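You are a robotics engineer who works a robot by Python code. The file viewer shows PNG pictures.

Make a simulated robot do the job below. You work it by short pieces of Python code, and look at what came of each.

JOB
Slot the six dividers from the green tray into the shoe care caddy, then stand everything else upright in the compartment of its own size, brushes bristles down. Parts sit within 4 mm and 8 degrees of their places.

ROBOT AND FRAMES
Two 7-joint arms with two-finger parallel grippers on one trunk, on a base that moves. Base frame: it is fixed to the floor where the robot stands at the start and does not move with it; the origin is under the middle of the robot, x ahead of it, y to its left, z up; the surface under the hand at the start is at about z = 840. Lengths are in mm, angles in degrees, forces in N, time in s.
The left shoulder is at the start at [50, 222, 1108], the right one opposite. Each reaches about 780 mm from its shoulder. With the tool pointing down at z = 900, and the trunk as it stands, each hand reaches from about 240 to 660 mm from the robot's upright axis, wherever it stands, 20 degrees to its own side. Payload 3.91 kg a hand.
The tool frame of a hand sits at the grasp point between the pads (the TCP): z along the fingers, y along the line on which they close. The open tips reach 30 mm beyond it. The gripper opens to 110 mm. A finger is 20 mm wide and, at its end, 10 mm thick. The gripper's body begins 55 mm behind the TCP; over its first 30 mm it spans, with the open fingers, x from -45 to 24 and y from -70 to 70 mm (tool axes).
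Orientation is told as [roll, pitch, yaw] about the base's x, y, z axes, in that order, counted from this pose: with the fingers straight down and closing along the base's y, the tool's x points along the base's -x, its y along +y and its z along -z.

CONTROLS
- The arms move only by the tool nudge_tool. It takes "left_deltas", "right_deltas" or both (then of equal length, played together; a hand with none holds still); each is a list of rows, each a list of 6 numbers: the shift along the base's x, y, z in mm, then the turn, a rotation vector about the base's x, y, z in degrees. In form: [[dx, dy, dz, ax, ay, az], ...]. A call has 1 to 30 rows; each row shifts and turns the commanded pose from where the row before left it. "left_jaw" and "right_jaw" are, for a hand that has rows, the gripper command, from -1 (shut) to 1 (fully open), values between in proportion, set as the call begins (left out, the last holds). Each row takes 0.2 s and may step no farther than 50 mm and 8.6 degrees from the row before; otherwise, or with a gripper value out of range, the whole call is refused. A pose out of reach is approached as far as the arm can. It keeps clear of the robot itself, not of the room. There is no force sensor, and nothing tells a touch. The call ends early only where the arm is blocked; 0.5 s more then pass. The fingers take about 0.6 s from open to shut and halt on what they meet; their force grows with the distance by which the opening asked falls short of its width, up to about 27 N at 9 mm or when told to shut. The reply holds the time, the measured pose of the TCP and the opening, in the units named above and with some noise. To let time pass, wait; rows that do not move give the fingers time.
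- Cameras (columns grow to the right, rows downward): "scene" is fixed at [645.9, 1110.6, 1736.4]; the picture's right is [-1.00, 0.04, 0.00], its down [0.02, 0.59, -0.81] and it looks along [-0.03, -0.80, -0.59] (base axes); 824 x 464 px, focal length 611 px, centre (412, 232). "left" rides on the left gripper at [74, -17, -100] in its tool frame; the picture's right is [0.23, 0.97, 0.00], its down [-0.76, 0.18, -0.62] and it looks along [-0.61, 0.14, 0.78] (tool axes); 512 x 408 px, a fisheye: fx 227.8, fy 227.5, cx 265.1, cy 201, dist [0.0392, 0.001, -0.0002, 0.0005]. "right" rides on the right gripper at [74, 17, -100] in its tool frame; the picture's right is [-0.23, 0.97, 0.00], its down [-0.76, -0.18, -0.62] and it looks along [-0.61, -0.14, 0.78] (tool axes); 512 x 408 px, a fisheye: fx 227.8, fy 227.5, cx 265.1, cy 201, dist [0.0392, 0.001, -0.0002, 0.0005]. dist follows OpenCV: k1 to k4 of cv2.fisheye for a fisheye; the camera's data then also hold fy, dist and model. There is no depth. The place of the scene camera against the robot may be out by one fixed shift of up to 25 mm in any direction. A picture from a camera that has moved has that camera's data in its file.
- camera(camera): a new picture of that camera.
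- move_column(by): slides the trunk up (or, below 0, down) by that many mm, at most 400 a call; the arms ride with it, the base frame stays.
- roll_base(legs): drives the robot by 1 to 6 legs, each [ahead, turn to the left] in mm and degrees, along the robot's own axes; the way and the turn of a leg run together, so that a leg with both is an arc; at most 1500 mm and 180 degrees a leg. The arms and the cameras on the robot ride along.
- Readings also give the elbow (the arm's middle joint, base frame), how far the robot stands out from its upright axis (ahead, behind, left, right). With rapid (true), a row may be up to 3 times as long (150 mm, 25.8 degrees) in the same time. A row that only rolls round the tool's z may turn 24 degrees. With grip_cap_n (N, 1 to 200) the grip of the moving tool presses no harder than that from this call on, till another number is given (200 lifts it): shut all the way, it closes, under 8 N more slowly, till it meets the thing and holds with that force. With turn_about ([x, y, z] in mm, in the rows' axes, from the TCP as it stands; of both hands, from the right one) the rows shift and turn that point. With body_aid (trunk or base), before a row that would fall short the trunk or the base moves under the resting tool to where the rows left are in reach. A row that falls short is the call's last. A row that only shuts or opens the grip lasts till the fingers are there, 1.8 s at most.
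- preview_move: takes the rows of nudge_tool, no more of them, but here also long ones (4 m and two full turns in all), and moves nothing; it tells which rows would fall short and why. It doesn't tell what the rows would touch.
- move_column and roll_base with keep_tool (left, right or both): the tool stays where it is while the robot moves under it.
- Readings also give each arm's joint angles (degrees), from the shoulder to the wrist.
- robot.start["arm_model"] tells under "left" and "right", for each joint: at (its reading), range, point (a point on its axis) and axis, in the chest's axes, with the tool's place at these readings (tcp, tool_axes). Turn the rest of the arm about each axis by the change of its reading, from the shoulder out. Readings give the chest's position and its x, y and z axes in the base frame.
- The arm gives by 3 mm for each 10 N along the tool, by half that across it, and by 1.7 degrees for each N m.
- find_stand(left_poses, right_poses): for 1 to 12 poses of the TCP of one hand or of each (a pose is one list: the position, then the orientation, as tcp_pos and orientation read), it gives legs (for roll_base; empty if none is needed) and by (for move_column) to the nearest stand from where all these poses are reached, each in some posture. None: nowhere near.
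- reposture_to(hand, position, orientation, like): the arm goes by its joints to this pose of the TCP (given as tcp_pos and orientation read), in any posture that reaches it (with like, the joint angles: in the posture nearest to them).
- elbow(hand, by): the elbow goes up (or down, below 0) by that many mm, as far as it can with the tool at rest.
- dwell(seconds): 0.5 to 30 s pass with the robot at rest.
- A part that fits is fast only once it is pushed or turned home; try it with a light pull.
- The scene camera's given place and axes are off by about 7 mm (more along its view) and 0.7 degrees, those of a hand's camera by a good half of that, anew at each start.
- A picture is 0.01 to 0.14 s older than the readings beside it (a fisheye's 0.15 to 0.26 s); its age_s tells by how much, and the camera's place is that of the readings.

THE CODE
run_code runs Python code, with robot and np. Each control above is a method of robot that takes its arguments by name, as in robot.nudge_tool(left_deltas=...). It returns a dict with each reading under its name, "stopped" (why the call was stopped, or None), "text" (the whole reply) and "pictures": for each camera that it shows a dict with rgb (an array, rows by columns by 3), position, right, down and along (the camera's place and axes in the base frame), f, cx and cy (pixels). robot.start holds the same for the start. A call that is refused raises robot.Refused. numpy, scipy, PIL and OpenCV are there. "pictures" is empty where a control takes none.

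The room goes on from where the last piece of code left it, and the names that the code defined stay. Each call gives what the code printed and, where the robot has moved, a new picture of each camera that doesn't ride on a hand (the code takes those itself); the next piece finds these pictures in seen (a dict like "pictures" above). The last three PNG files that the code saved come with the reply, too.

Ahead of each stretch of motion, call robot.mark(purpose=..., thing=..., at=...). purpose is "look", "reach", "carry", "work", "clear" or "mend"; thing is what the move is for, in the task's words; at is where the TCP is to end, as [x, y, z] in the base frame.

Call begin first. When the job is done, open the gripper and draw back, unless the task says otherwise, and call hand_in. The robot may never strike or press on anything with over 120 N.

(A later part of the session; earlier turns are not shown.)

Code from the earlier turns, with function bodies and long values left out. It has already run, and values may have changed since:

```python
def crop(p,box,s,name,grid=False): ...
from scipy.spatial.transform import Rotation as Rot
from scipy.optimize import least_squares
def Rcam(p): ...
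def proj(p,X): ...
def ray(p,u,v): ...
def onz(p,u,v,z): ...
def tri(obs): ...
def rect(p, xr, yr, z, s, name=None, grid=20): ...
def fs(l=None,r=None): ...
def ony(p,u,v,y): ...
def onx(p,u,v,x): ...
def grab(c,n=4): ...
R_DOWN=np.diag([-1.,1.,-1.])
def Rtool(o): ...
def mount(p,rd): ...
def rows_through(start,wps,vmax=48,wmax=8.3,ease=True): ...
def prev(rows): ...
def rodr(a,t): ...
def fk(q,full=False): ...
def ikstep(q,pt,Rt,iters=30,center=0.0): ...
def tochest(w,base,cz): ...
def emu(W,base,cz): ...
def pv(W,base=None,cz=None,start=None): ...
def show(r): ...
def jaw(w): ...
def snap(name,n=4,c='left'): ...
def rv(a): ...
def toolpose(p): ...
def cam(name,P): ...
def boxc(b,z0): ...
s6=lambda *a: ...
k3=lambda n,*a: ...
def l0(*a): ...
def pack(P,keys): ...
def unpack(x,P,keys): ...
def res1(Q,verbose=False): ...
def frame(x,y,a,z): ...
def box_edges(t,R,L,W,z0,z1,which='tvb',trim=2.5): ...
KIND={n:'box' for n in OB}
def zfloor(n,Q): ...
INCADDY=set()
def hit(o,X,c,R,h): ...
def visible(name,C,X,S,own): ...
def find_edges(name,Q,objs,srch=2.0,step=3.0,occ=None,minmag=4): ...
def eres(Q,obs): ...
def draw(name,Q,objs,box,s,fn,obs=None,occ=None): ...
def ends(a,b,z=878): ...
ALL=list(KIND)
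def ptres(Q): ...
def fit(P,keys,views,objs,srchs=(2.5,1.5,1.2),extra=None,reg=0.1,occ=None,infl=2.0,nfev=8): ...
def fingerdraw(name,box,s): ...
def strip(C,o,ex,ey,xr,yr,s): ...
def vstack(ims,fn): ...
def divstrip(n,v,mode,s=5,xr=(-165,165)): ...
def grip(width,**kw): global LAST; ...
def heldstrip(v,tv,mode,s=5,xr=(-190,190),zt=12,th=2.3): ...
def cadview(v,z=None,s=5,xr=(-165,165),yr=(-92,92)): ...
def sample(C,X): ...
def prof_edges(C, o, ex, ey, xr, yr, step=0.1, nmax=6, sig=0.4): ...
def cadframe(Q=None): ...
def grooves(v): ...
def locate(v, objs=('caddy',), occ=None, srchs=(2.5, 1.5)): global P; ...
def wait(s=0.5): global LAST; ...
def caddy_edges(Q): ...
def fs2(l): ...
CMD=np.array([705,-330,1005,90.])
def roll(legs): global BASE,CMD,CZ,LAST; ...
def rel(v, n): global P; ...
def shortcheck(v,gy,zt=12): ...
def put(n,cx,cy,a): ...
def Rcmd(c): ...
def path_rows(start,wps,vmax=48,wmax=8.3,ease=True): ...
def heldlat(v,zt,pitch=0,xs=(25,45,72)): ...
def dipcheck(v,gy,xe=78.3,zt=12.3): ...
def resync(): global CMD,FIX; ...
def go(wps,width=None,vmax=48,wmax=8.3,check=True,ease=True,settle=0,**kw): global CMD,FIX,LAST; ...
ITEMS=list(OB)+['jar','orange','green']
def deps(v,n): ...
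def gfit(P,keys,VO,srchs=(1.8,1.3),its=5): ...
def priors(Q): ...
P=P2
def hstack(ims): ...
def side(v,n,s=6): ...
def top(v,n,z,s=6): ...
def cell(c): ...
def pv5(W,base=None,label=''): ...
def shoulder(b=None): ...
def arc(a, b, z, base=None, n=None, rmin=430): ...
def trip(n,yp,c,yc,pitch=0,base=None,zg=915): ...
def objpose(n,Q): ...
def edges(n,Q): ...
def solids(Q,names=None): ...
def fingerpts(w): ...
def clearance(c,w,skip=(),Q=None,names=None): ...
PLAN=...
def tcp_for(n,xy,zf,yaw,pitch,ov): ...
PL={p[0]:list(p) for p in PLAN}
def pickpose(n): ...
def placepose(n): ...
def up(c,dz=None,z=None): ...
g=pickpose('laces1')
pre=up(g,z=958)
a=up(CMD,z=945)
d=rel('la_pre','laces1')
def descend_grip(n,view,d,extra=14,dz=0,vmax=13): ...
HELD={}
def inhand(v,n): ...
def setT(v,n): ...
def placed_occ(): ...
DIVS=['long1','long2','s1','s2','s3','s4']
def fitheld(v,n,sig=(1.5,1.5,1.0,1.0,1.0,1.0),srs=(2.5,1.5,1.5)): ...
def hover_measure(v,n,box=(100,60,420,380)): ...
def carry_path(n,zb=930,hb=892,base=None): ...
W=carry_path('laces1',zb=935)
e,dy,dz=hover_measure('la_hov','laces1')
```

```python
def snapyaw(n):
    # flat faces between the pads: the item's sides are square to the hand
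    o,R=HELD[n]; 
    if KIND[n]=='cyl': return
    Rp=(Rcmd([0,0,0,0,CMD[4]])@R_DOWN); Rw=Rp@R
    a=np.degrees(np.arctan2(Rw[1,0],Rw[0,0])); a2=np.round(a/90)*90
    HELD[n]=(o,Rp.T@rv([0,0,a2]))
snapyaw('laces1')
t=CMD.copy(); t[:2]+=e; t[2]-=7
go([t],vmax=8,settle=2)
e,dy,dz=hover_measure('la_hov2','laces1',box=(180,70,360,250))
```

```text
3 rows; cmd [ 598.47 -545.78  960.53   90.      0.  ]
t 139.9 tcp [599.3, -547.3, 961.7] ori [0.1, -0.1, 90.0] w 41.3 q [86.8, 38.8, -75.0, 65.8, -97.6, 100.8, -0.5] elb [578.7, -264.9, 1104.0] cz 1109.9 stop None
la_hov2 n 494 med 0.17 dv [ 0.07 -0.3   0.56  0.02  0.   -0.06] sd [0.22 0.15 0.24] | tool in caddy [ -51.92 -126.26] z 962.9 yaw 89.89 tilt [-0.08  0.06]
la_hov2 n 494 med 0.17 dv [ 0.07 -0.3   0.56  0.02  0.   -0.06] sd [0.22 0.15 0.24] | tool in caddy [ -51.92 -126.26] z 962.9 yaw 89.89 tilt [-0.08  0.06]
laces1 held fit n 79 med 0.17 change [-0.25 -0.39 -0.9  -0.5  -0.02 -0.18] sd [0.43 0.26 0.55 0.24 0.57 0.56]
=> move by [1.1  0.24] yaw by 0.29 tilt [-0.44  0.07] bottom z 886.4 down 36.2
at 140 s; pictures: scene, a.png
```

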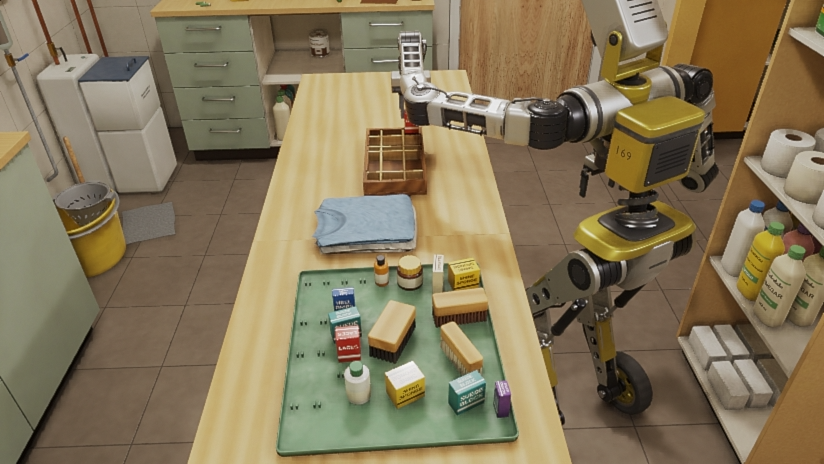

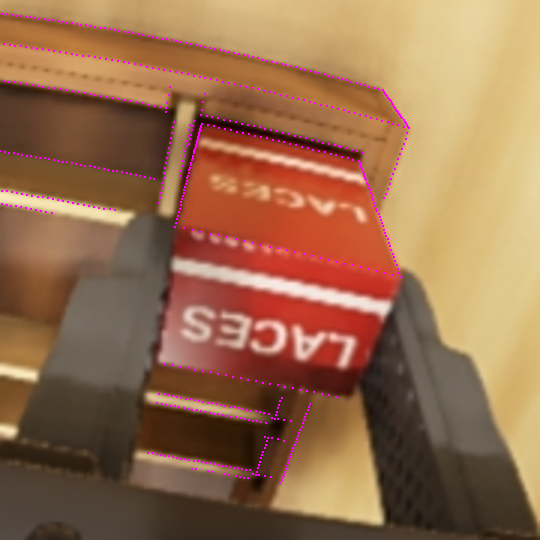

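```python
def lower(e,dz,dyaw=0,first=5,vmax=14,gain=0.7):
    a=CMD.copy(); a[:2]+=gain*np.array(e); a[2]-=first*0.4; a[3]+=dyaw
    b=a.copy(); b[2]=CMD[2]-dz
    go([a,b],vmax=vmax,settle=1)
lower(e,36.0)
e,dy,dz=hover_measure('la_dn','laces1',box=(150,70,390,310))
```

```text
5 rows; cmd [ 599.25 -545.61  924.53   90.      0.  ]
t 141.1 tcp [600.9, -546.0, 927.8] ori [0.2, -0.1, 90.0] w 41.3 q [83.1, 39.4, -75.9, 66.5, -98.7, 96.8, -0.6] elb [577.3, -260.8, 1085.4] cz 1110.0 stop None
la_dn n 464 med 0.18 dv [-0.33 -0.49  1.08  0.04 -0.04 -0.07] sd [0.18 0.12 0.22] | tool in caddy [ -51.2  -125.04] z 928.2 yaw 89.90 tilt [-0.12  0.06]
la_dn n 464 med 0.18 dv [-0.33 -0.49  1.08  0.04 -0.04 -0.07] sd [0.18 0.12 0.23] | tool in caddy [ -51.2  -125.04] z 928.2 yaw 89.90 tilt [-0.12  0.06]
laces1 held fit n 55 med 0.22 change [-0.37  0.23 -0.31  0.11  0.12 -0.72] sd [0.74 0.87 0.61 0.66 0.8  0.68]
=> move by [ 0.55 -1.6 ] yaw by 0.82 tilt [0.18 0.23] bottom z 852.4 down 2.1
at 141 s; pictures: scene, a.png
```

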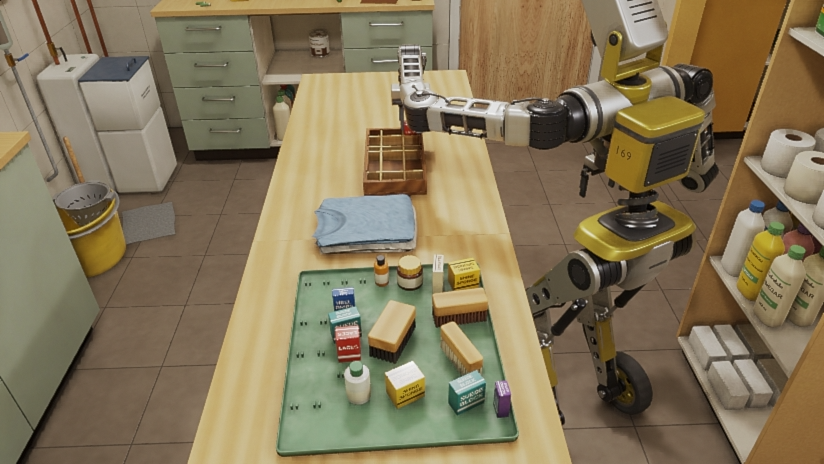

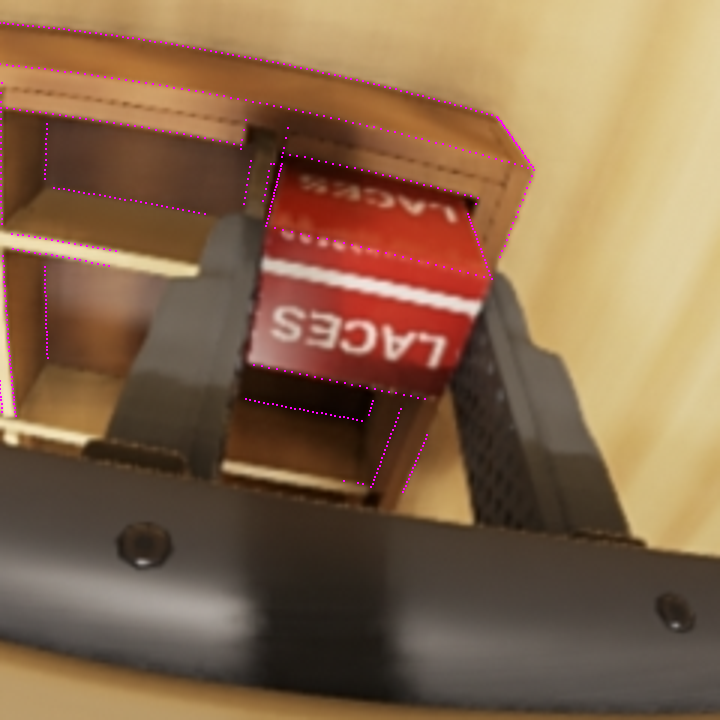

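```python
def setdown(n):
    # model: item now stands in its cell
    T=P.pop('T_'+n); c=PL[n][1]; q=cell(c); xy=q+np.clip(T[:2]-q,-2,2)
    yaw=0 if KIND[n]=='cyl' else np.round(T[5]/90)*90
    P[n]=np.r_[xy,yaw,P[n][3:]]; INCADDY.add(n)
NAME={'laces1':'laces box','laces2':'laces box','suede1':'suede block','suede2':'suede block','purple':'small purple box','heel':'heel grips box','orange':'small orange bottle','green':'white bottle','jar':'polish jar','wax':'wax box','sponge1':'shine sponge','sponge2':'shine sponge','bigbrush':'wide brush','brownbrush':'medium brush','narrowbrush':'narrow brush'}
def reach_path(n,zt=985,base=None,start=None):
    g=pickpose(n); pre=up(g,z=max(g[2]+PL[n][6]+22,952))
    s=CMD if start is None else start
    a=up(s,z=max(s[2]+35,962))
    return [a]+arc(a,pre,zt,base)+[up(pre,z=max(pre[2]+12,968)),pre]
def fl(v): return [float(x) for x in v[:3]]
def release(n,extra=8):
    setdown(n); w=PL[n][5]+extra
    print('release clearance',clearance(np.r_[cam(LASTV,P)['tool'][0],CMD[3:]],w,skip=[n]))
    robot.mark(purpose='clear',thing=NAME[n],at=fl(up(CMD,z=max(CMD[2]+35,962))))
    grip(min(w,110))
def reach(n,v,W=None,**kw):
    W=W or reach_path(n,**kw); print(np.round(W).tolist())
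    robot.mark(purpose='reach',thing=NAME[n],at=fl(pickpose(n)))
    go(W,settle=2); snap(v); d=rel(v,n)
    draw(v,P,[k for k in ITEMS if k not in INCADDY],(100,60,420,380),3,'/tmp/a.png',occ=ALL); return d
LASTV='la_dn'
release('laces1')
d=reach('suede1','s1_pre')
```

```text
release clearance [('caddy', 14.4), ('long1', 18.2), ('s1', 18.5)]
t 141.6 tcp [600.9, -546.0, 927.6] ori [0.2, -0.1, 90.0] w 50.2 q [83.1, 39.4, -75.9, 66.5, -98.7, 96.8, -0.6] elb [577.3, -260.8, 1085.4] cz 1109.9 stop None
[[599.0, -546.0, 962.0, 90.0, 0.0], [659.0, -381.0, 985.0, 94.0, 0.0], [725.0, -254.0, 985.0, 97.0, 0.0], [746.0, -113.0, 985.0, 101.0, 0.0], [719.0, 28.0, 985.0, 104.0, 0.0], [754.0, 240.0, 968.0, 108.0, 0.0], [754.0, 240.0, 952.0, 108.0, 0.0]]
22 rows; cmd [753.95 239.89 952.   108.     0.  ]
t 146.1 tcp [753.7, 240.1, 952.8] ori [0.1, -0.2, 107.9] w 50.2 q [82.9, 121.4, -84.9, 37.0, -87.2, 92.6, -92.8] elb [495.4, 118.6, 1130.1] cz 1110.3 stop None
suede1 n 88 med 0.17 was [753.95 239.89  17.96] now [753.8  240.13  18.22] sd [0.2  0.14 0.49] | obj - tool [ 0.59 -0.12] tool z 952.7 yaw 107.85
at 146 s; pictures: scene, a.png
```

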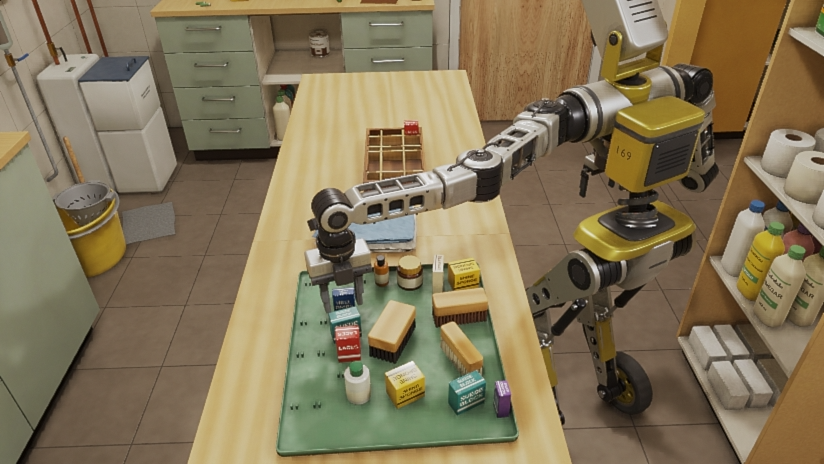

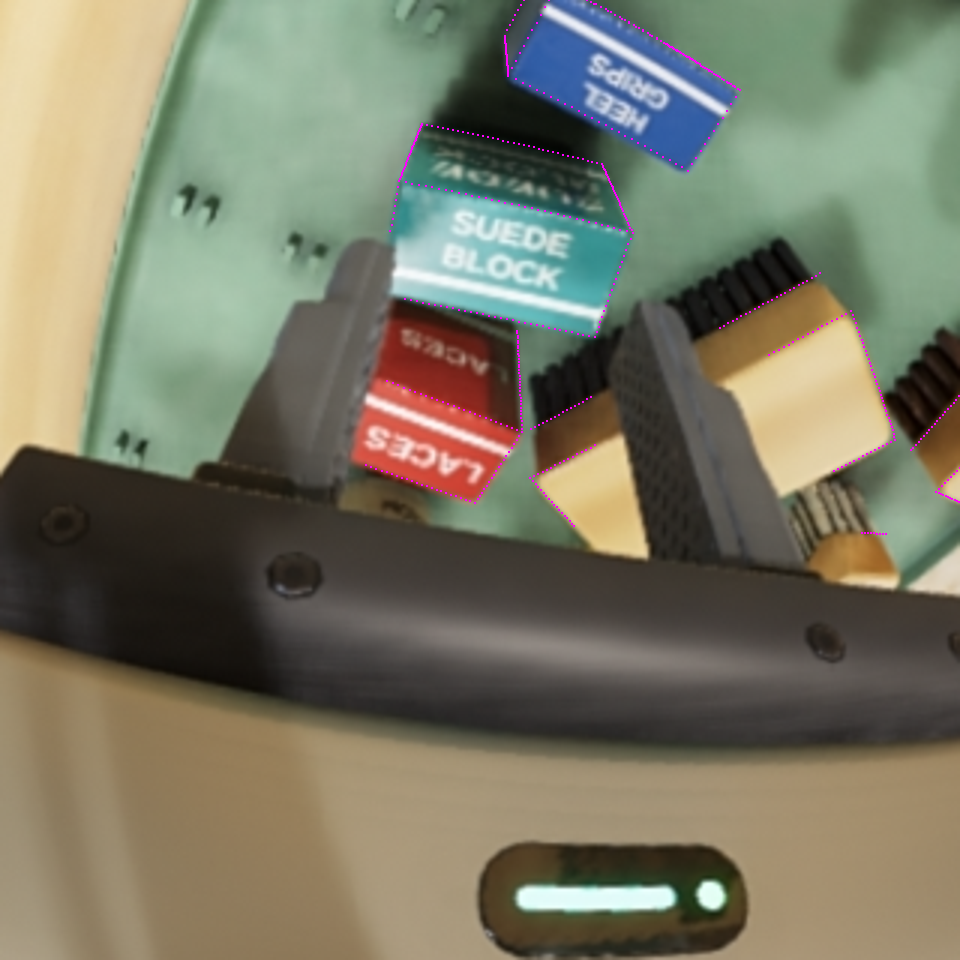

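```python
def take(n,v,extra=14,dz=0):
    descend_grip(n,v,None,extra=extra,dz=dz)
    r=grip(0); w=r['left_gripper_width']
    snap(v+'_g'); inhand(v+'_g',n); snapyaw(n)
    im=draw(v+'_g',P,[n],(130,70,400,340),2,'/tmp/g.png',occ=ALL)
    assert abs(w-PL[n][5]+0.7)<2.0,('width',w)
def carry(n,v,W=None,zb=935,hb=889,box=(130,60,400,330)):
    W=W or carry_path(n,zb=zb,hb=hb); print(np.round(W).tolist())
    robot.mark(purpose='carry',thing=NAME[n],at=fl(placepose(n)))
    go(W,settle=3); return hover_measure(v,n,box)
take('suede1','s1_pre')
e,dy,dz=carry('suede1','s1_hov')
```

```text
clearance [('bigbrush', 19.4), ('laces2', 24.9), ('heel', 25.5)] target [755.02 239.93 913.08 108.     0.  ]
4 rows; cmd [755.02 239.93 913.08 108.     0.  ]
t 147.4 tcp [757.0, 239.1, 913.2] ori [0.1, -0.2, 107.9] w 70.3 q [89.2, 120.4, -92.9, 35.7, -87.2, 88.4, -93.3] elb [495.8, 115.0, 1111.4] cz 1110.3 stop None
t 148.3 tcp [756.9, 239.2, 913.3] ori [0.1, -0.3, 107.9] w 56.0 q [89.2, 120.5, -92.9, 35.8, -87.2, 88.4, -93.3] elb [495.6, 119.3, 1111.6] cz 1110.3 stop None
suede1 n 99 med 0.20 was [753.8  240.13  18.22] now [756.25 240.24  17.98] sd [0.22 0.12 0.43] | obj - tool [-0.31  0.29] tool z 913.7 yaw 107.83
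in hand [-0.04  0.04 70.91]
[[755.0, 240.0, 984.0, 108.0, 0.0], [741.0, 22.0, 1006.0, 81.0, 0.0], [746.0, -138.0, 1006.0, 54.0, 0.0], [721.0, -294.0, 1006.0, 27.0, 0.0], [709.0, -498.0, 998.0, 0.0, 0.0], [709.0, -498.0, 960.0, 0.0, 0.0]]
22 rows; cmd [ 708.62 -498.34  959.91    0.      0.  ]
t 153.1 tcp [707.5, -500.9, 959.6] ori [0.0, -0.2, 0.1] w 56.0 q [83.0, 42.9, -64.7, 51.2, -107.4, 102.3, -111.1] elb [589.8, -242.6, 1095.3] cz 1113.1 stop None
s1_hov n 1152 med 0.17 dv [-0.95  0.15 -0.61  0.09 -0.03 -0.09] sd [0.13 0.09 0.15] | tool in caddy [ 56.17 -79.83] z 959.1 yaw 0.02 tilt [0.21 0.05]
s1_hov n 1151 med 0.17 dv [-0.95  0.15 -0.61  0.09 -0.03 -0.09] sd [0.13 0.09 0.15] | tool in caddy [ 56.17 -79.83] z 959.1 yaw 0.02 tilt [0.21 0.05]
suede1 held fit n 99 med 0.16 change [-0.21  0.13 -0.04 -0.07  0.25 -0.04] sd [0.22 0.37 0.45 0.56 0.31 0.44]
=> move by [0.94 2.4 ] yaw by 0.02 tilt [-0.03  0.04] bottom z 888.1 down 37.9
at 153 s; pictures: scene, g.png, a.png
```

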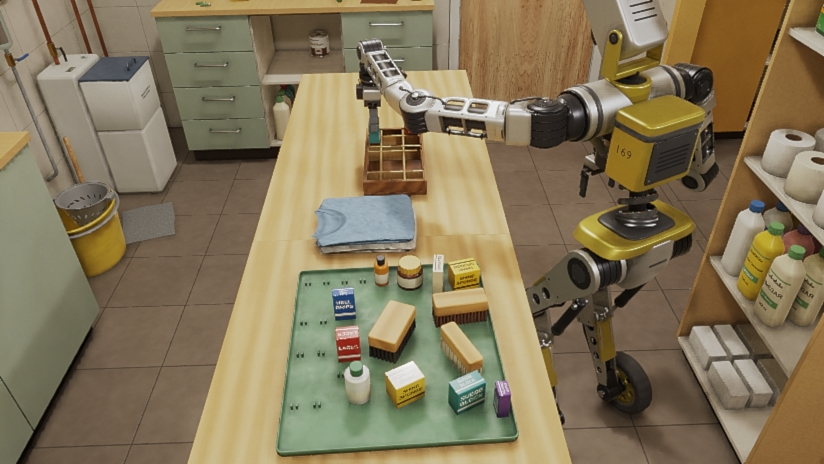

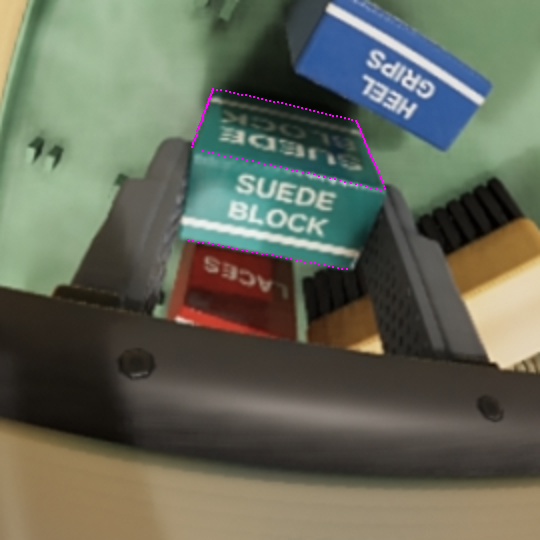

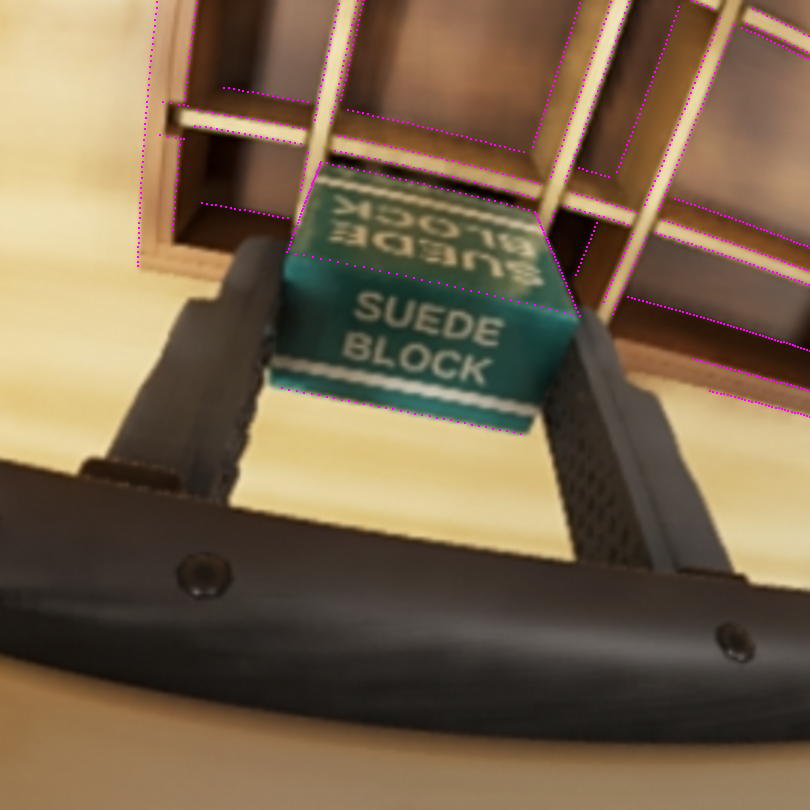

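```python
def align(n,v,e,dy,dz,tol=1.0,box=(130,60,400,330)):
    for i in range(2):
        if np.abs(e).max()<=tol: break
        t=CMD.copy(); t[:2]+=0.85*e; t[2]-=max(0,min(3,dz+P['zc'][0]-886.5))
        go([t],vmax=8,settle=2); e,dy,dz=hover_measure(v+'_c%d'%i,n,box)
    return e,dy,dz
def insert(n,v,e,dz,extra=1.0,box=(130,60,400,330)):
    global LASTV
    assert np.abs(e).max()<1.4,e
    lower(e,dz+extra,gain=0.5); LASTV=v
    return hover_measure(v,n,box)
e,dy,dz=align('suede1','s1_hov',e,dy,dz)
e,dy,dz=insert('suede1','s1_dn',e,dz)
```

```text
3 rows; cmd [ 709.42 -496.3   958.27    0.      0.  ]
t 153.7 tcp [709.9, -498.2, 956.9] ori [0.0, -0.2, 0.1] w 56.0 q [82.7, 43.3, -64.7, 51.5, -107.3, 102.1, -111.2] elb [590.5, -240.1, 1092.2] cz 1113.1 stop None
s1_hov_c0 n 1154 med 0.18 dv [-0.49 -0.55  0.1   0.09 -0.03 -0.  ] sd [0.12 0.09 0.14] | tool in caddy [ 57.77 -77.39] z 957.3 yaw 0.06 tilt [0.23 0.06]
s1_hov_c0 n 1153 med 0.18 dv [-0.49 -0.55  0.1   0.09 -0.03 -0.  ] sd [0.12 0.09 0.14] | tool in caddy [ 57.77 -77.39] z 957.3 yaw 0.06 tilt [0.23 0.06]
suede1 held fit n 101 med 0.16 change [-0.07  0.35 -0.34  0.06  0.41  0.11] sd [0.23 0.38 0.44 0.54 0.3  0.43]
=> move by [-0.83 -0.27] yaw by -0.17 tilt [0.12 0.18] bottom z 886.1 down 35.8
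5 rows; cmd [ 709.   -496.43  921.44    0.      0.  ]
t 154.9 tcp [708.7, -497.5, 922.2] ori [0.1, -0.1, 0.1] w 56.0 q [78.8, 43.7, -65.1, 52.0, -107.2, 98.1, -110.9] elb [586.1, -237.4, 1080.3] cz 1113.1 stop None
s1_dn n 1154 med 0.21 dv [-0.15 -0.    0.76  0.09 -0.03 -0.05] sd [0.08 0.06 0.11] | tool in caddy [ 57.77 -76.9 ] z 922.2 yaw 0.04 tilt [0.19 0.13]
s1_dn n 1154 med 0.21 dv [-0.15 -0.    0.76  0.09 -0.03 -0.05] sd [0.08 0.06 0.11] | tool in caddy [ 57.77 -76.9 ] z 922.2 yaw 0.04 tilt [0.19 0.13]
suede1 held fit n 67 med 0.15 change [ 0.26  0.41 -0.28 -0.07 -0.1   0.16] sd [0.78 0.65 0.56 0.79 0.72 0.6 ]
=> move by [-1.11 -0.92] yaw by -0.21 tilt [ 0.06 -0.29] bottom z 851.0 down 0.8
at 155 s; pictures: scene, a.png
```

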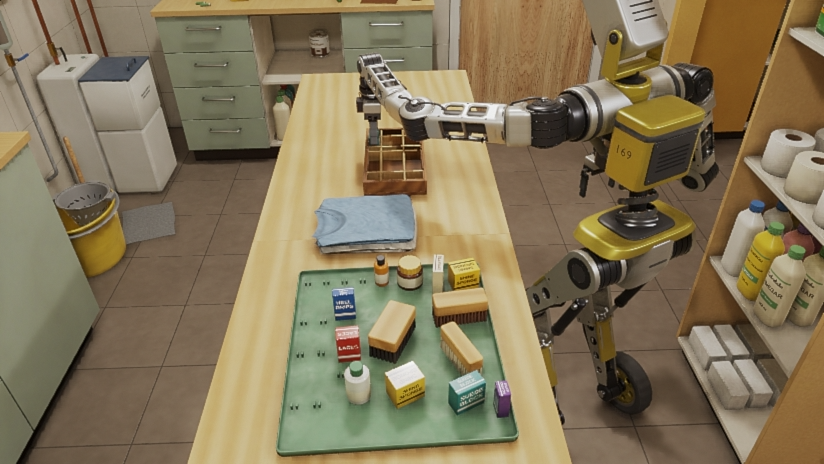

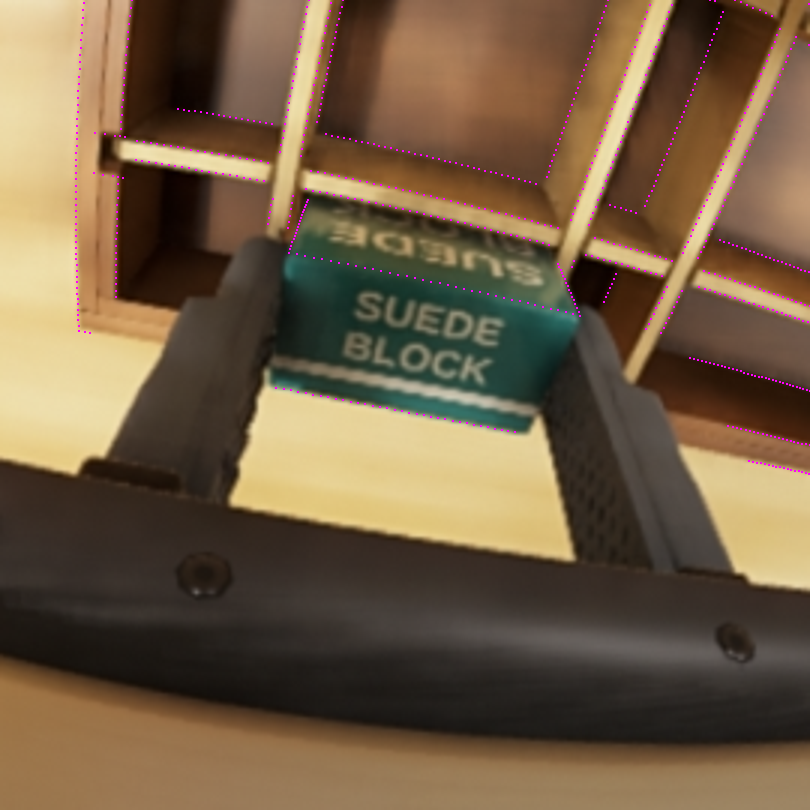

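```python
W=reach_path('suede2'); print(np.round(W)); 
ok=pv5(W+[pickpose('suede2')],label='suede2')
if ok:
    release('suede1')
    d=reach('suede2','s2_pre')
```

```text
[[ 709. -496.  962.    0.    0.]
 [ 706. -304.  985.   34.    0.]
 [ 744. -170.  985.   69.    0.]
 [ 737.  -32.  985.  103.    0.]
 [ 686.   98.  985.  137.    0.]
 [ 654.  270.  985.  171.    0.]
 [ 534.  414.  968.  206.    0.]
 [ 534.  414.  952.  206.    0.]]
suede2 every row is in reach
release clearance [('caddy', 10.6), ('s1', 12.2), ('s2', 12.2)]
t 155.5 tcp [708.7, -497.5, 922.2] ori [0.1, -0.2, 0.1] w 63.8 q [78.8, 43.7, -65.2, 52.0, -107.2, 98.0, -111.0] elb [586.1, -237.4, 1080.3] cz 1113.1 stop None
[[709.0, -496.0, 962.0, 0.0, 0.0], [706.0, -304.0, 985.0, 34.0, 0.0], [744.0, -170.0, 985.0, 69.0, 0.0], [737.0, -32.0, 985.0, 103.0, 0.0], [686.0, 98.0, 985.0, 137.0, 0.0], [654.0, 270.0, 985.0, 171.0, 0.0], [534.0, 414.0, 968.0, 206.0, 0.0], [534.0, 414.0, 952.0, 206.0, 0.0]]
30 rows; cmd [534.05 413.97 952.   205.6    0.  ]
t 161.7 tcp [534.2, 414.2, 950.8] ori [-0.3, 0.0, -154.3] w 63.8 q [83.2, 144.9, -95.5, 27.5, -79.3, 90.5, -28.4] elb [383.3, 166.2, 1134.6] cz 1109.1 stop None
suede2 n 86 med 0.22 was [534.05 413.97  25.61] now [533.57 414.35  27.48] sd [0.15 0.15 0.49] | obj - tool [0.19 0.33] tool z 951.6 yaw -154.32
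at 162 s; pictures: scene, a.png
```

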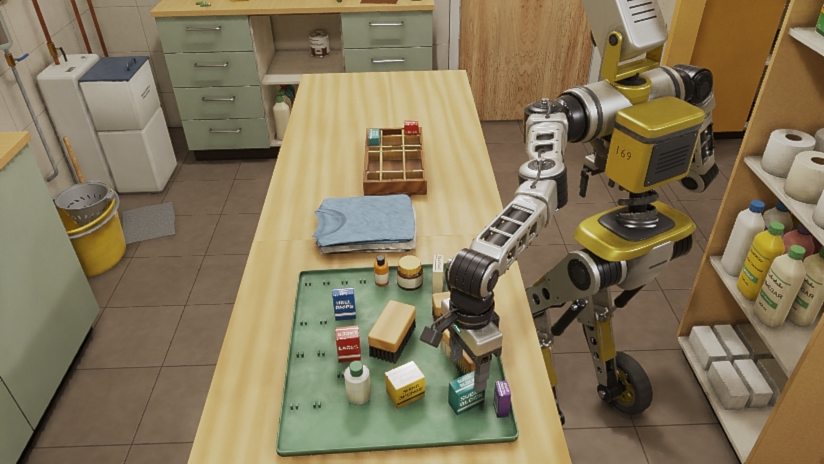

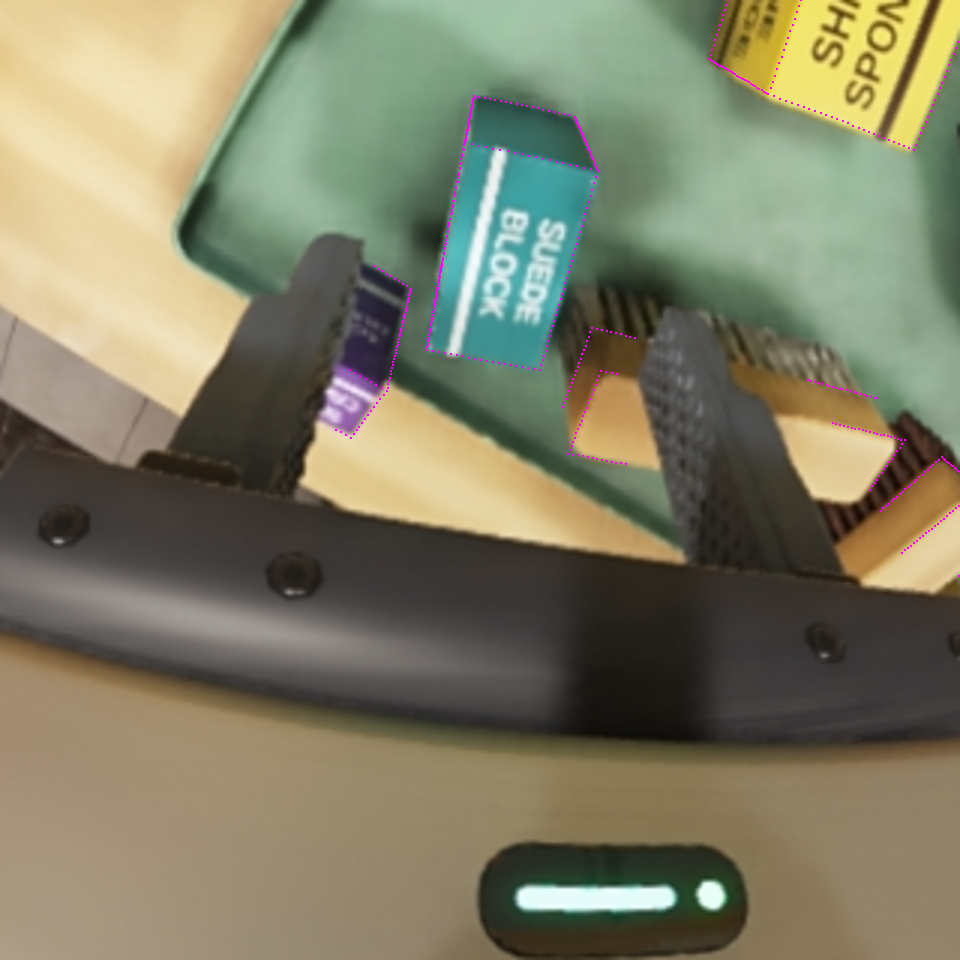

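```python
def pathcheck(W,n=None,w=None,start=None):
    rows,Z=path_rows(CMD if start is None else start,W,vmax=10,wmax=3,ease=False)
    S=[s for s in solids(P) if s[0]!=n]; best={}
    if n:
        L,Wd,H=P[n][3:6]; g=np.array([[a*L/2,b*Wd/2,c] for a in np.linspace(-1,1,9) for b in np.linspace(-1,1,5) for c in (0,15)])
        if KIND[n]=='cyl': g=g[np.linalg.norm(g[:,:2],axis=1)<=L/2*1.12]
        pts=HELD[n][0]+g@HELD[n][1].T
    else: pts=fingerpts(w)[::3]
    for z in Z:
        X=z[:3]+pts@(Rcmd(z)@R_DOWN).T
        for k,o,R,h in S:
            if np.linalg.norm(o[:2]-z[:2])>260: continue
            q=np.abs((X-o)@R)-h; d=(np.linalg.norm(np.maximum(q,0),axis=1)+np.minimum(q.max(1),0)).min(); best[k]=min(best.get(k,1e9),d)
    out=[(k,round(float(v),1)) for k,v in sorted(best.items(),key=lambda a:a[1]) if k not in DIVS and k!='caddy'][:4]
    print('path clearance',out); return out
def carry(n,v,W=None,zb=935,hb=889,box=(130,60,400,330),mind=4):
    W=W or carry_path(n,zb=zb,hb=hb); print(np.round(W).tolist())
    o=pathcheck(W,n); assert not o or o[0][1]>mind
    robot.mark(purpose='carry',thing=NAME[n],at=fl(placepose(n)))
    go(W,settle=3); return hover_measure(v,n,box)
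take('suede2','s2_pre')
e,dy,dz=carry('suede2','s2_hov')
```

```text
clearance [('narrowbrush', 14.3), ('purple', 20.6), ('sponge2', 47.5)] target [534.02 414.75 914.03 205.6    0.  ]
4 rows; cmd [534.02 414.75 914.03 205.6    0.  ]
t 162.8 tcp [533.6, 413.3, 915.2] ori [-0.3, 0.0, -154.3] w 43.7 q [87.7, 145.6, -98.3, 29.0, -80.8, 86.9, -27.7] elb [379.7, 171.8, 1115.3] cz 1109.1 stop None
t 163.9 tcp [533.9, 413.4, 915.7] ori [0.2, -0.2, -154.4] w 30.1 q [87.9, 144.8, -98.3, 27.3, -80.7, 87.5, -28.6] elb [379.5, 170.8, 1115.6] cz 1109.1 stop None
suede2 n 68 med 0.20 was [533.57 414.35  27.48] now [533.48 413.84  25.71] sd [0.16 0.3  0.72] | obj - tool [ 0.4  -0.05] tool z 915.0 yaw -154.35
in hand [ 0.57 -0.03 72.16]
[[534.0, 415.0, 985.0, 206.0, 0.0], [658.0, 258.0, 1007.0, 201.0, 0.0], [696.0, 81.0, 1007.0, 197.0, 0.0], [742.0, -60.0, 1007.0, 193.0, 0.0], [737.0, -209.0, 1007.0, 189.0, 0.0], [683.0, -347.0, 1007.0, 184.0, 0.0], [657.0, -549.0, 999.0, 180.0, 0.0], [657.0, -549.0, 961.0, 180.0, 0.0]]
path clearance [('laces1', 8.6), ('suede1', 12.3), ('purple', 15.7), ('narrowbrush', 17.5)]
28 rows; cmd [ 657.07 -549.41  961.16  180.      0.  ]
t 169.6 tcp [658.2, -549.2, 962.3] ori [0.2, 0.1, 179.8] w 30.1 q [86.8, 35.4, -71.4, 49.1, -103.0, 100.6, 75.6] elb [569.7, -279.9, 1105.2] cz 1110.9 stop None
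s2_hov n 962 med 0.17 dv [-1.55 -0.44  0.04  0.05 -0.01  0.03] sd [0.14 0.1  0.2 ] | tool in caddy [   5.85 -128.64] z 963.1 yaw 179.93 tilt [ 0.03 -0.14]
s2_hov n 972 med 0.17 dv [-1.54 -0.44  0.04  0.05 -0.01  0.03] sd [0.14 0.1  0.2 ] | tool in caddy [   5.85 -128.65] z 963.1 yaw 179.93 tilt [ 0.03 -0.14]
suede2 held fit n 66 med 0.16 change [0.02 0.4  0.44 0.68 0.14 0.25] sd [0.3  0.51 0.48 0.49 0.26 0.55]
=> move by [-0.27  0.08] yaw by -0.18 tilt [0.54 0.11] bottom z 891.3 down 41.1
at 170 s; pictures: scene, g.png, a.png
```

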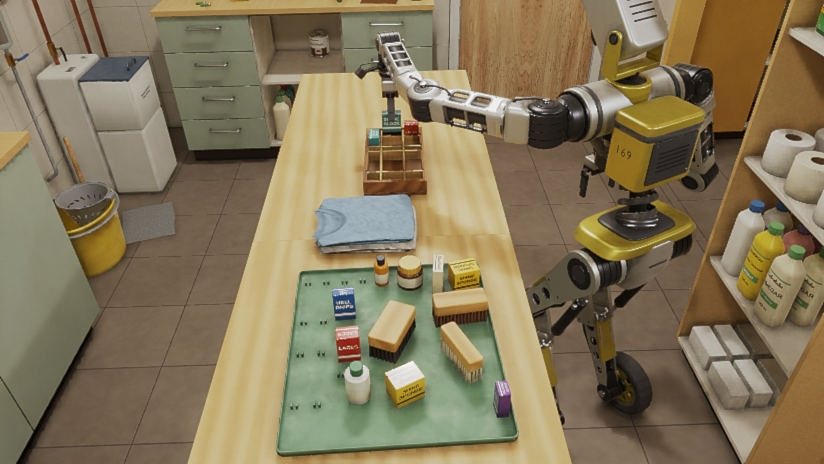

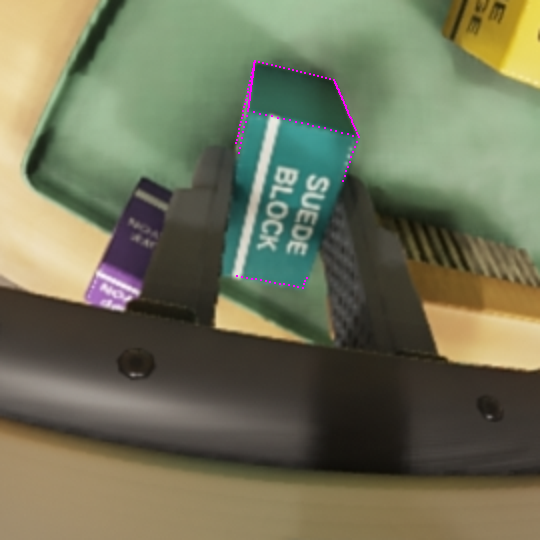

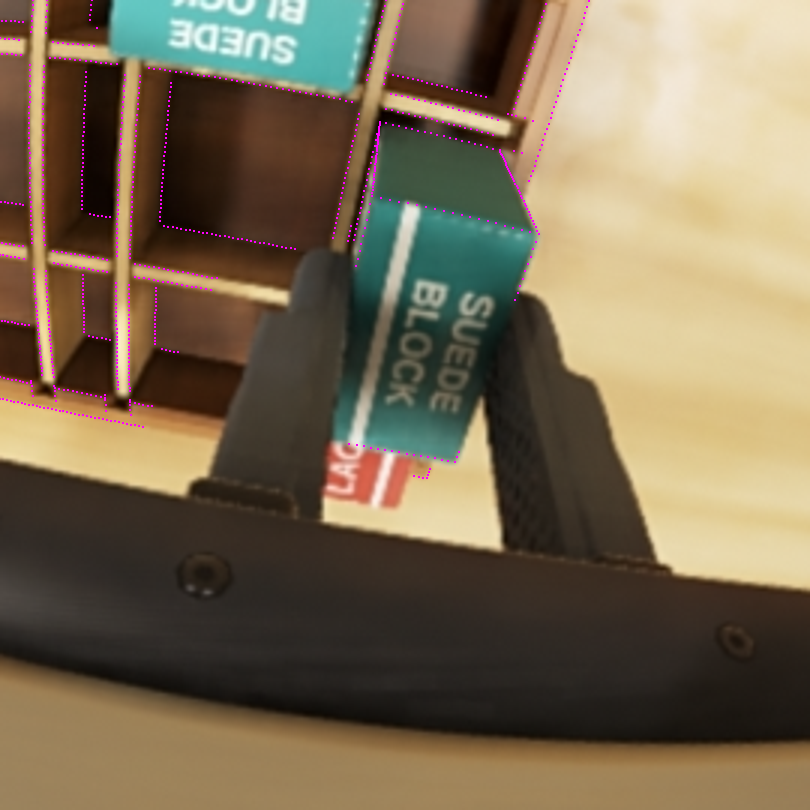

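```python
e,dy,dz=insert('suede2','s2_dn',e,dz,extra=0.3)
```

```text
5 rows; cmd [ 656.93 -549.37  919.77  180.      0.  ]
t 170.7 tcp [657.5, -549.9, 921.6] ori [0.2, 0.1, 179.9] w 30.1 q [82.5, 35.7, -71.9, 49.7, -103.5, 96.2, 75.9] elb [570.1, -275.5, 1087.0] cz 1111.0 stop None
s2_dn n 857 med 0.16 dv [ 0.1  -0.55  2.7   0.08  0.07  0.01] sd [0.09 0.07 0.15] | tool in caddy [   5.98 -128.78] z 924.8 yaw 180.00 tilt [ 0.05 -0.05]
s2_dn n 866 med 0.16 dv [ 0.1  -0.56  2.7   0.08  0.07  0.01] sd [0.09 0.07 0.15] | tool in caddy [   5.98 -128.79] z 924.8 yaw 180.00 tilt [ 0.05 -0.05]
suede2 held fit n 49 med 0.24 change [-0.19  0.12  1.53 -0.17  0.59  0.81] sd [0.81 0.79 0.63 0.83 0.59 0.54]
=> move by [-0.22  0.4 ] yaw by -0.80 tilt [-0.22  0.54] bottom z 854.2 down 4.0
at 171 s; pictures: scene, a.png
```

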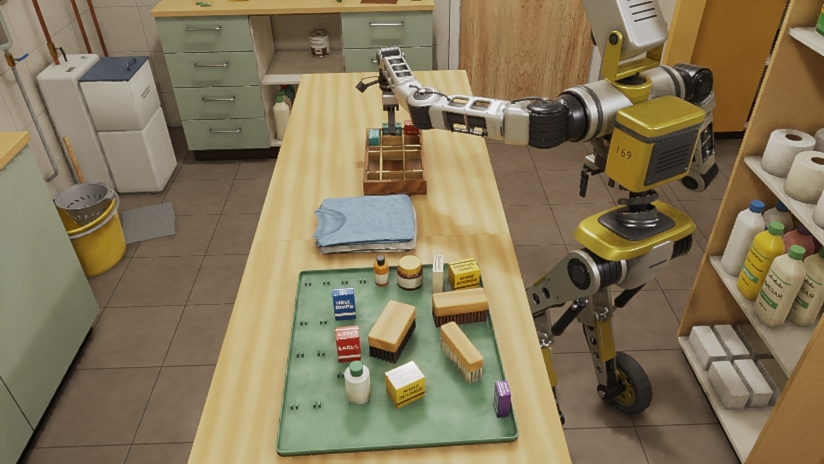

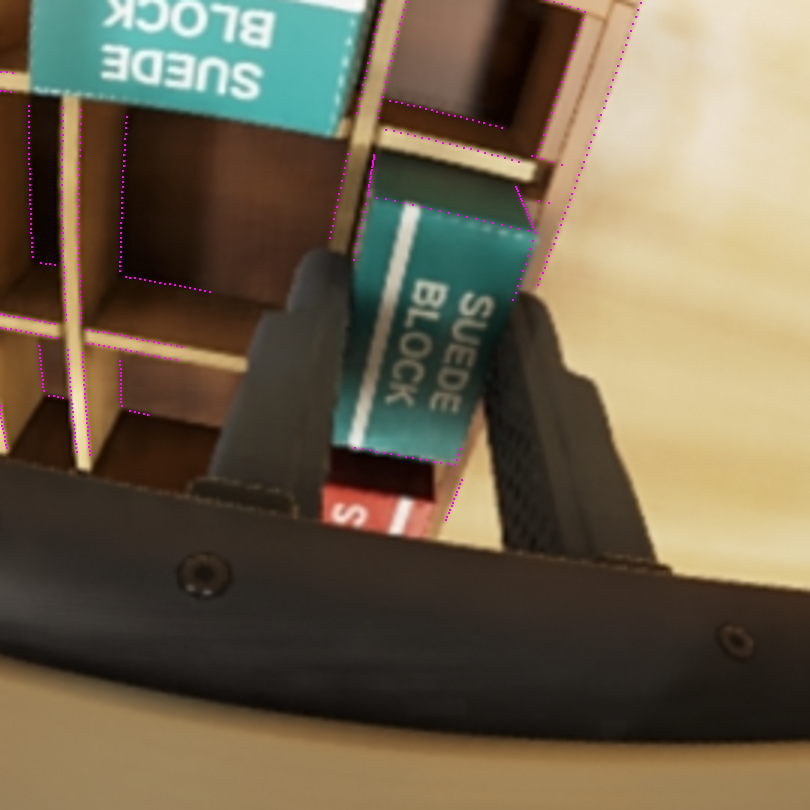

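```python
def nxt(prev,n,v,W=None,extra=8,**kw):
    W=W or reach_path(n,**kw)
    assert pv5(W+[pickpose(n)],label=n)
    release(prev,extra)
    o=pathcheck(W,None,PL[prev][5]+extra)
    return reach(n,v,W)
d=nxt('suede2','purple','pu_pre')
```

```text
purple every row is in reach
release clearance [('caddy', 11.0), ('s1', 14.8), ('long2', 24.5)]
t 171.5 tcp [657.5, -550.9, 920.8] ori [0.1, 0.1, 179.9] w 38.1 q [82.3, 35.8, -71.9, 49.8, -103.5, 96.1, 76.0] elb [571.1, -277.4, 1085.5] cz 1110.9 stop None
path clearance [('suede2', 3.4), ('purple', 22.3), ('laces1', 24.1), ('suede1', 26.5)]
[[657.0, -549.0, 962.0, 180.0, 0.0], [687.0, -340.0, 985.0, 180.0, 0.0], [740.0, -194.0, 985.0, 181.0, 0.0], [738.0, -38.0, 985.0, 181.0, 0.0], [680.0, 107.0, 985.0, 182.0, 0.0], [638.0, 305.0, 985.0, 182.0, 0.0], [476.0, 432.0, 968.0, 183.0, 0.0], [476.0, 432.0, 954.0, 183.0, 0.0]]
28 rows; cmd [476.05 432.18 953.89 182.9    0.  ]
t 177.4 tcp [477.4, 429.5, 954.0] ori [0.2, 0.0, -177.3] w 38.1 q [99.6, 146.7, -43.7, 29.4, -140.3, 105.1, -61.6] elb [365.6, 169.7, 1083.4] cz 1111.0 stop None
purple n 56 med 0.17 was [476.05 432.18 -87.13] now [476.59 431.44 -85.25] sd [0.15 0.21 0.96] | obj - tool [-0.51  1.03] tool z 954.0 yaw -177.34
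at 177 s; pictures: scene, a.png
```

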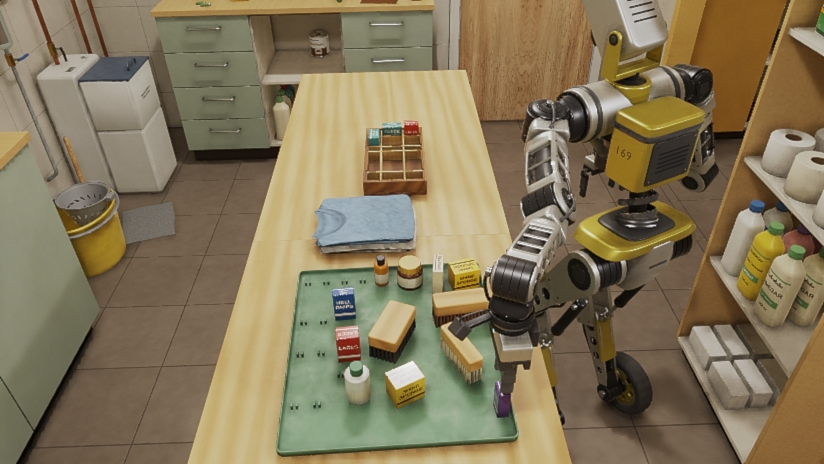

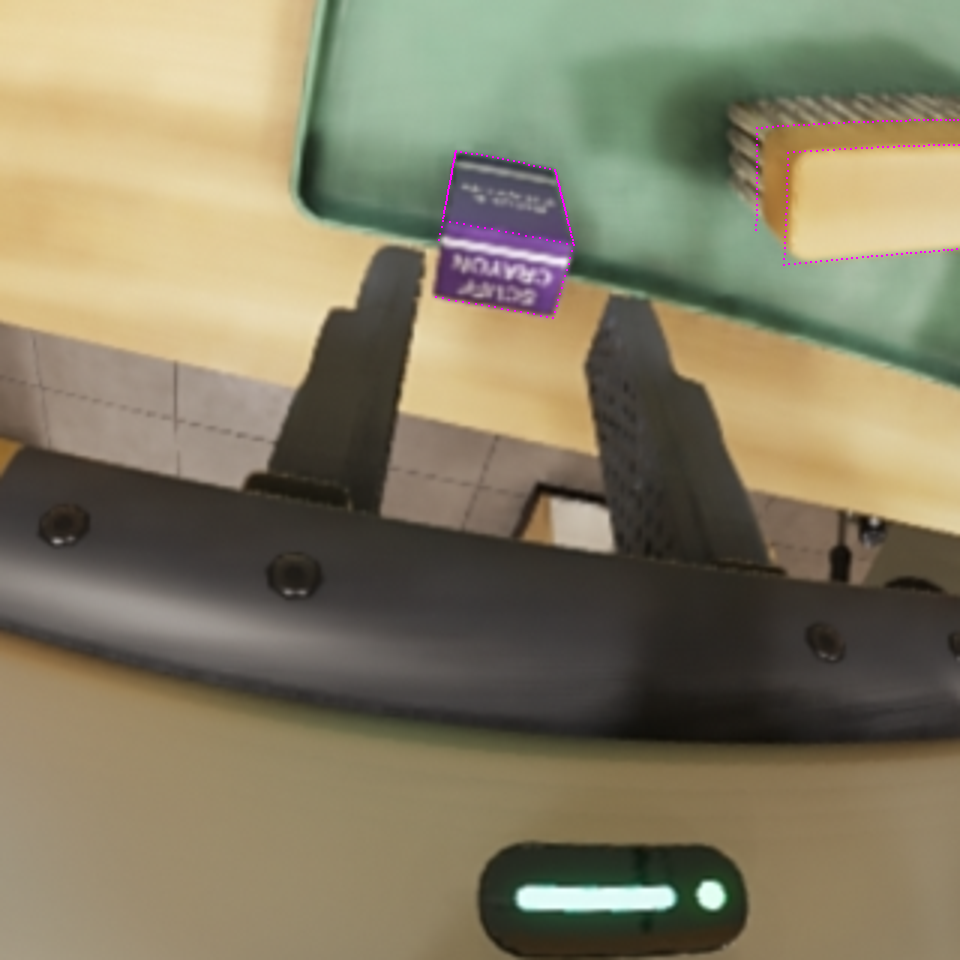

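```python
NAME['purple']='scuff crayon box'
take('purple','pu_pre',extra=16)
e,dy,dz=carry('purple','pu_hov')
```

```text
clearance [('narrowbrush', 32.7), ('sponge2', 114.7), ('brownbrush', 160.0)] target [475.52 433.71 915.82 182.9    0.  ]
4 rows; cmd [475.52 433.71 915.82 182.9    0.  ]
t 178.4 tcp [476.6, 433.1, 916.4] ori [0.2, 0.0, -177.3] w 45.9 q [103.7, 147.2, -46.5, 28.9, -141.0, 101.3, -62.0] elb [366.5, 170.2, 1064.6] cz 1111.0 stop None
t 179.4 tcp [476.4, 433.0, 916.8] ori [0.2, 0.0, -177.3] w 29.3 q [103.7, 147.2, -46.5, 29.1, -141.0, 101.4, -62.0] elb [366.5, 170.2, 1064.6] cz 1111.0 stop None
purple n 48 med 0.33 was [476.59 431.44 -85.25] now [476.14 431.75 -85.38] sd [0.18 0.46 1.33] | obj - tool [ 0.2  -1.65] tool z 916.7 yaw -177.35
in hand [ 0.11  1.47 73.93]
[[476.0, 434.0, 987.0, 183.0, 0.0], [627.0, 322.0, 1009.0, 167.0, 0.0], [672.0, 137.0, 1009.0, 152.0, 0.0], [727.0, 4.0, 1009.0, 136.0, 0.0], [746.0, -137.0, 1009.0, 121.0, 0.0], [718.0, -276.0, 1009.0, 105.0, 0.0], [710.0, -452.0, 1001.0, 90.0, 0.0], [710.0, -452.0, 963.0, 90.0, 0.0]]
path clearance [('suede1', 6.9), ('orange', 23.9), ('narrowbrush', 32.5), ('bigbrush', 37.4)]
27 rows; cmd [ 710.16 -452.04  962.93   90.      0.  ]
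t 184.9 tcp [710.3, -452.8, 963.6] ori [-0.1, 0.1, 89.8] w 29.3 q [81.9, 53.6, -65.8, 64.6, -102.3, 103.6, -18.1] elb [603.9, -187.8, 1088.6] cz 1107.1 stop None
pu_hov n 584 med 0.16 dv [-0.67  0.31 -0.25  0.05 -0.    0.02] sd [0.15 0.17 0.22] | tool in caddy [ 59.27 -30.77] z 963.5 yaw 89.85 tilt [ 0.13 -0.07]
pu_hov n 583 med 0.16 dv [-0.67  0.31 -0.25  0.05 -0.    0.02] sd [0.15 0.17 0.22] | tool in caddy [ 59.28 -30.77] z 963.5 yaw 89.85 tilt [ 0.13 -0.07]
purple held fit n 35 med 0.22 change [ 1.26  0.01  0.03 -0.16 -0.29  0.58] sd [0.51 0.91 0.76 0.72 0.82 0.8 ]
=> move by [-2.04 -0.1 ] yaw by -0.43 tilt [-0.23 -0.42] bottom z 889.6 down 39.4
at 185 s; pictures: scene, g.png, a.png
```

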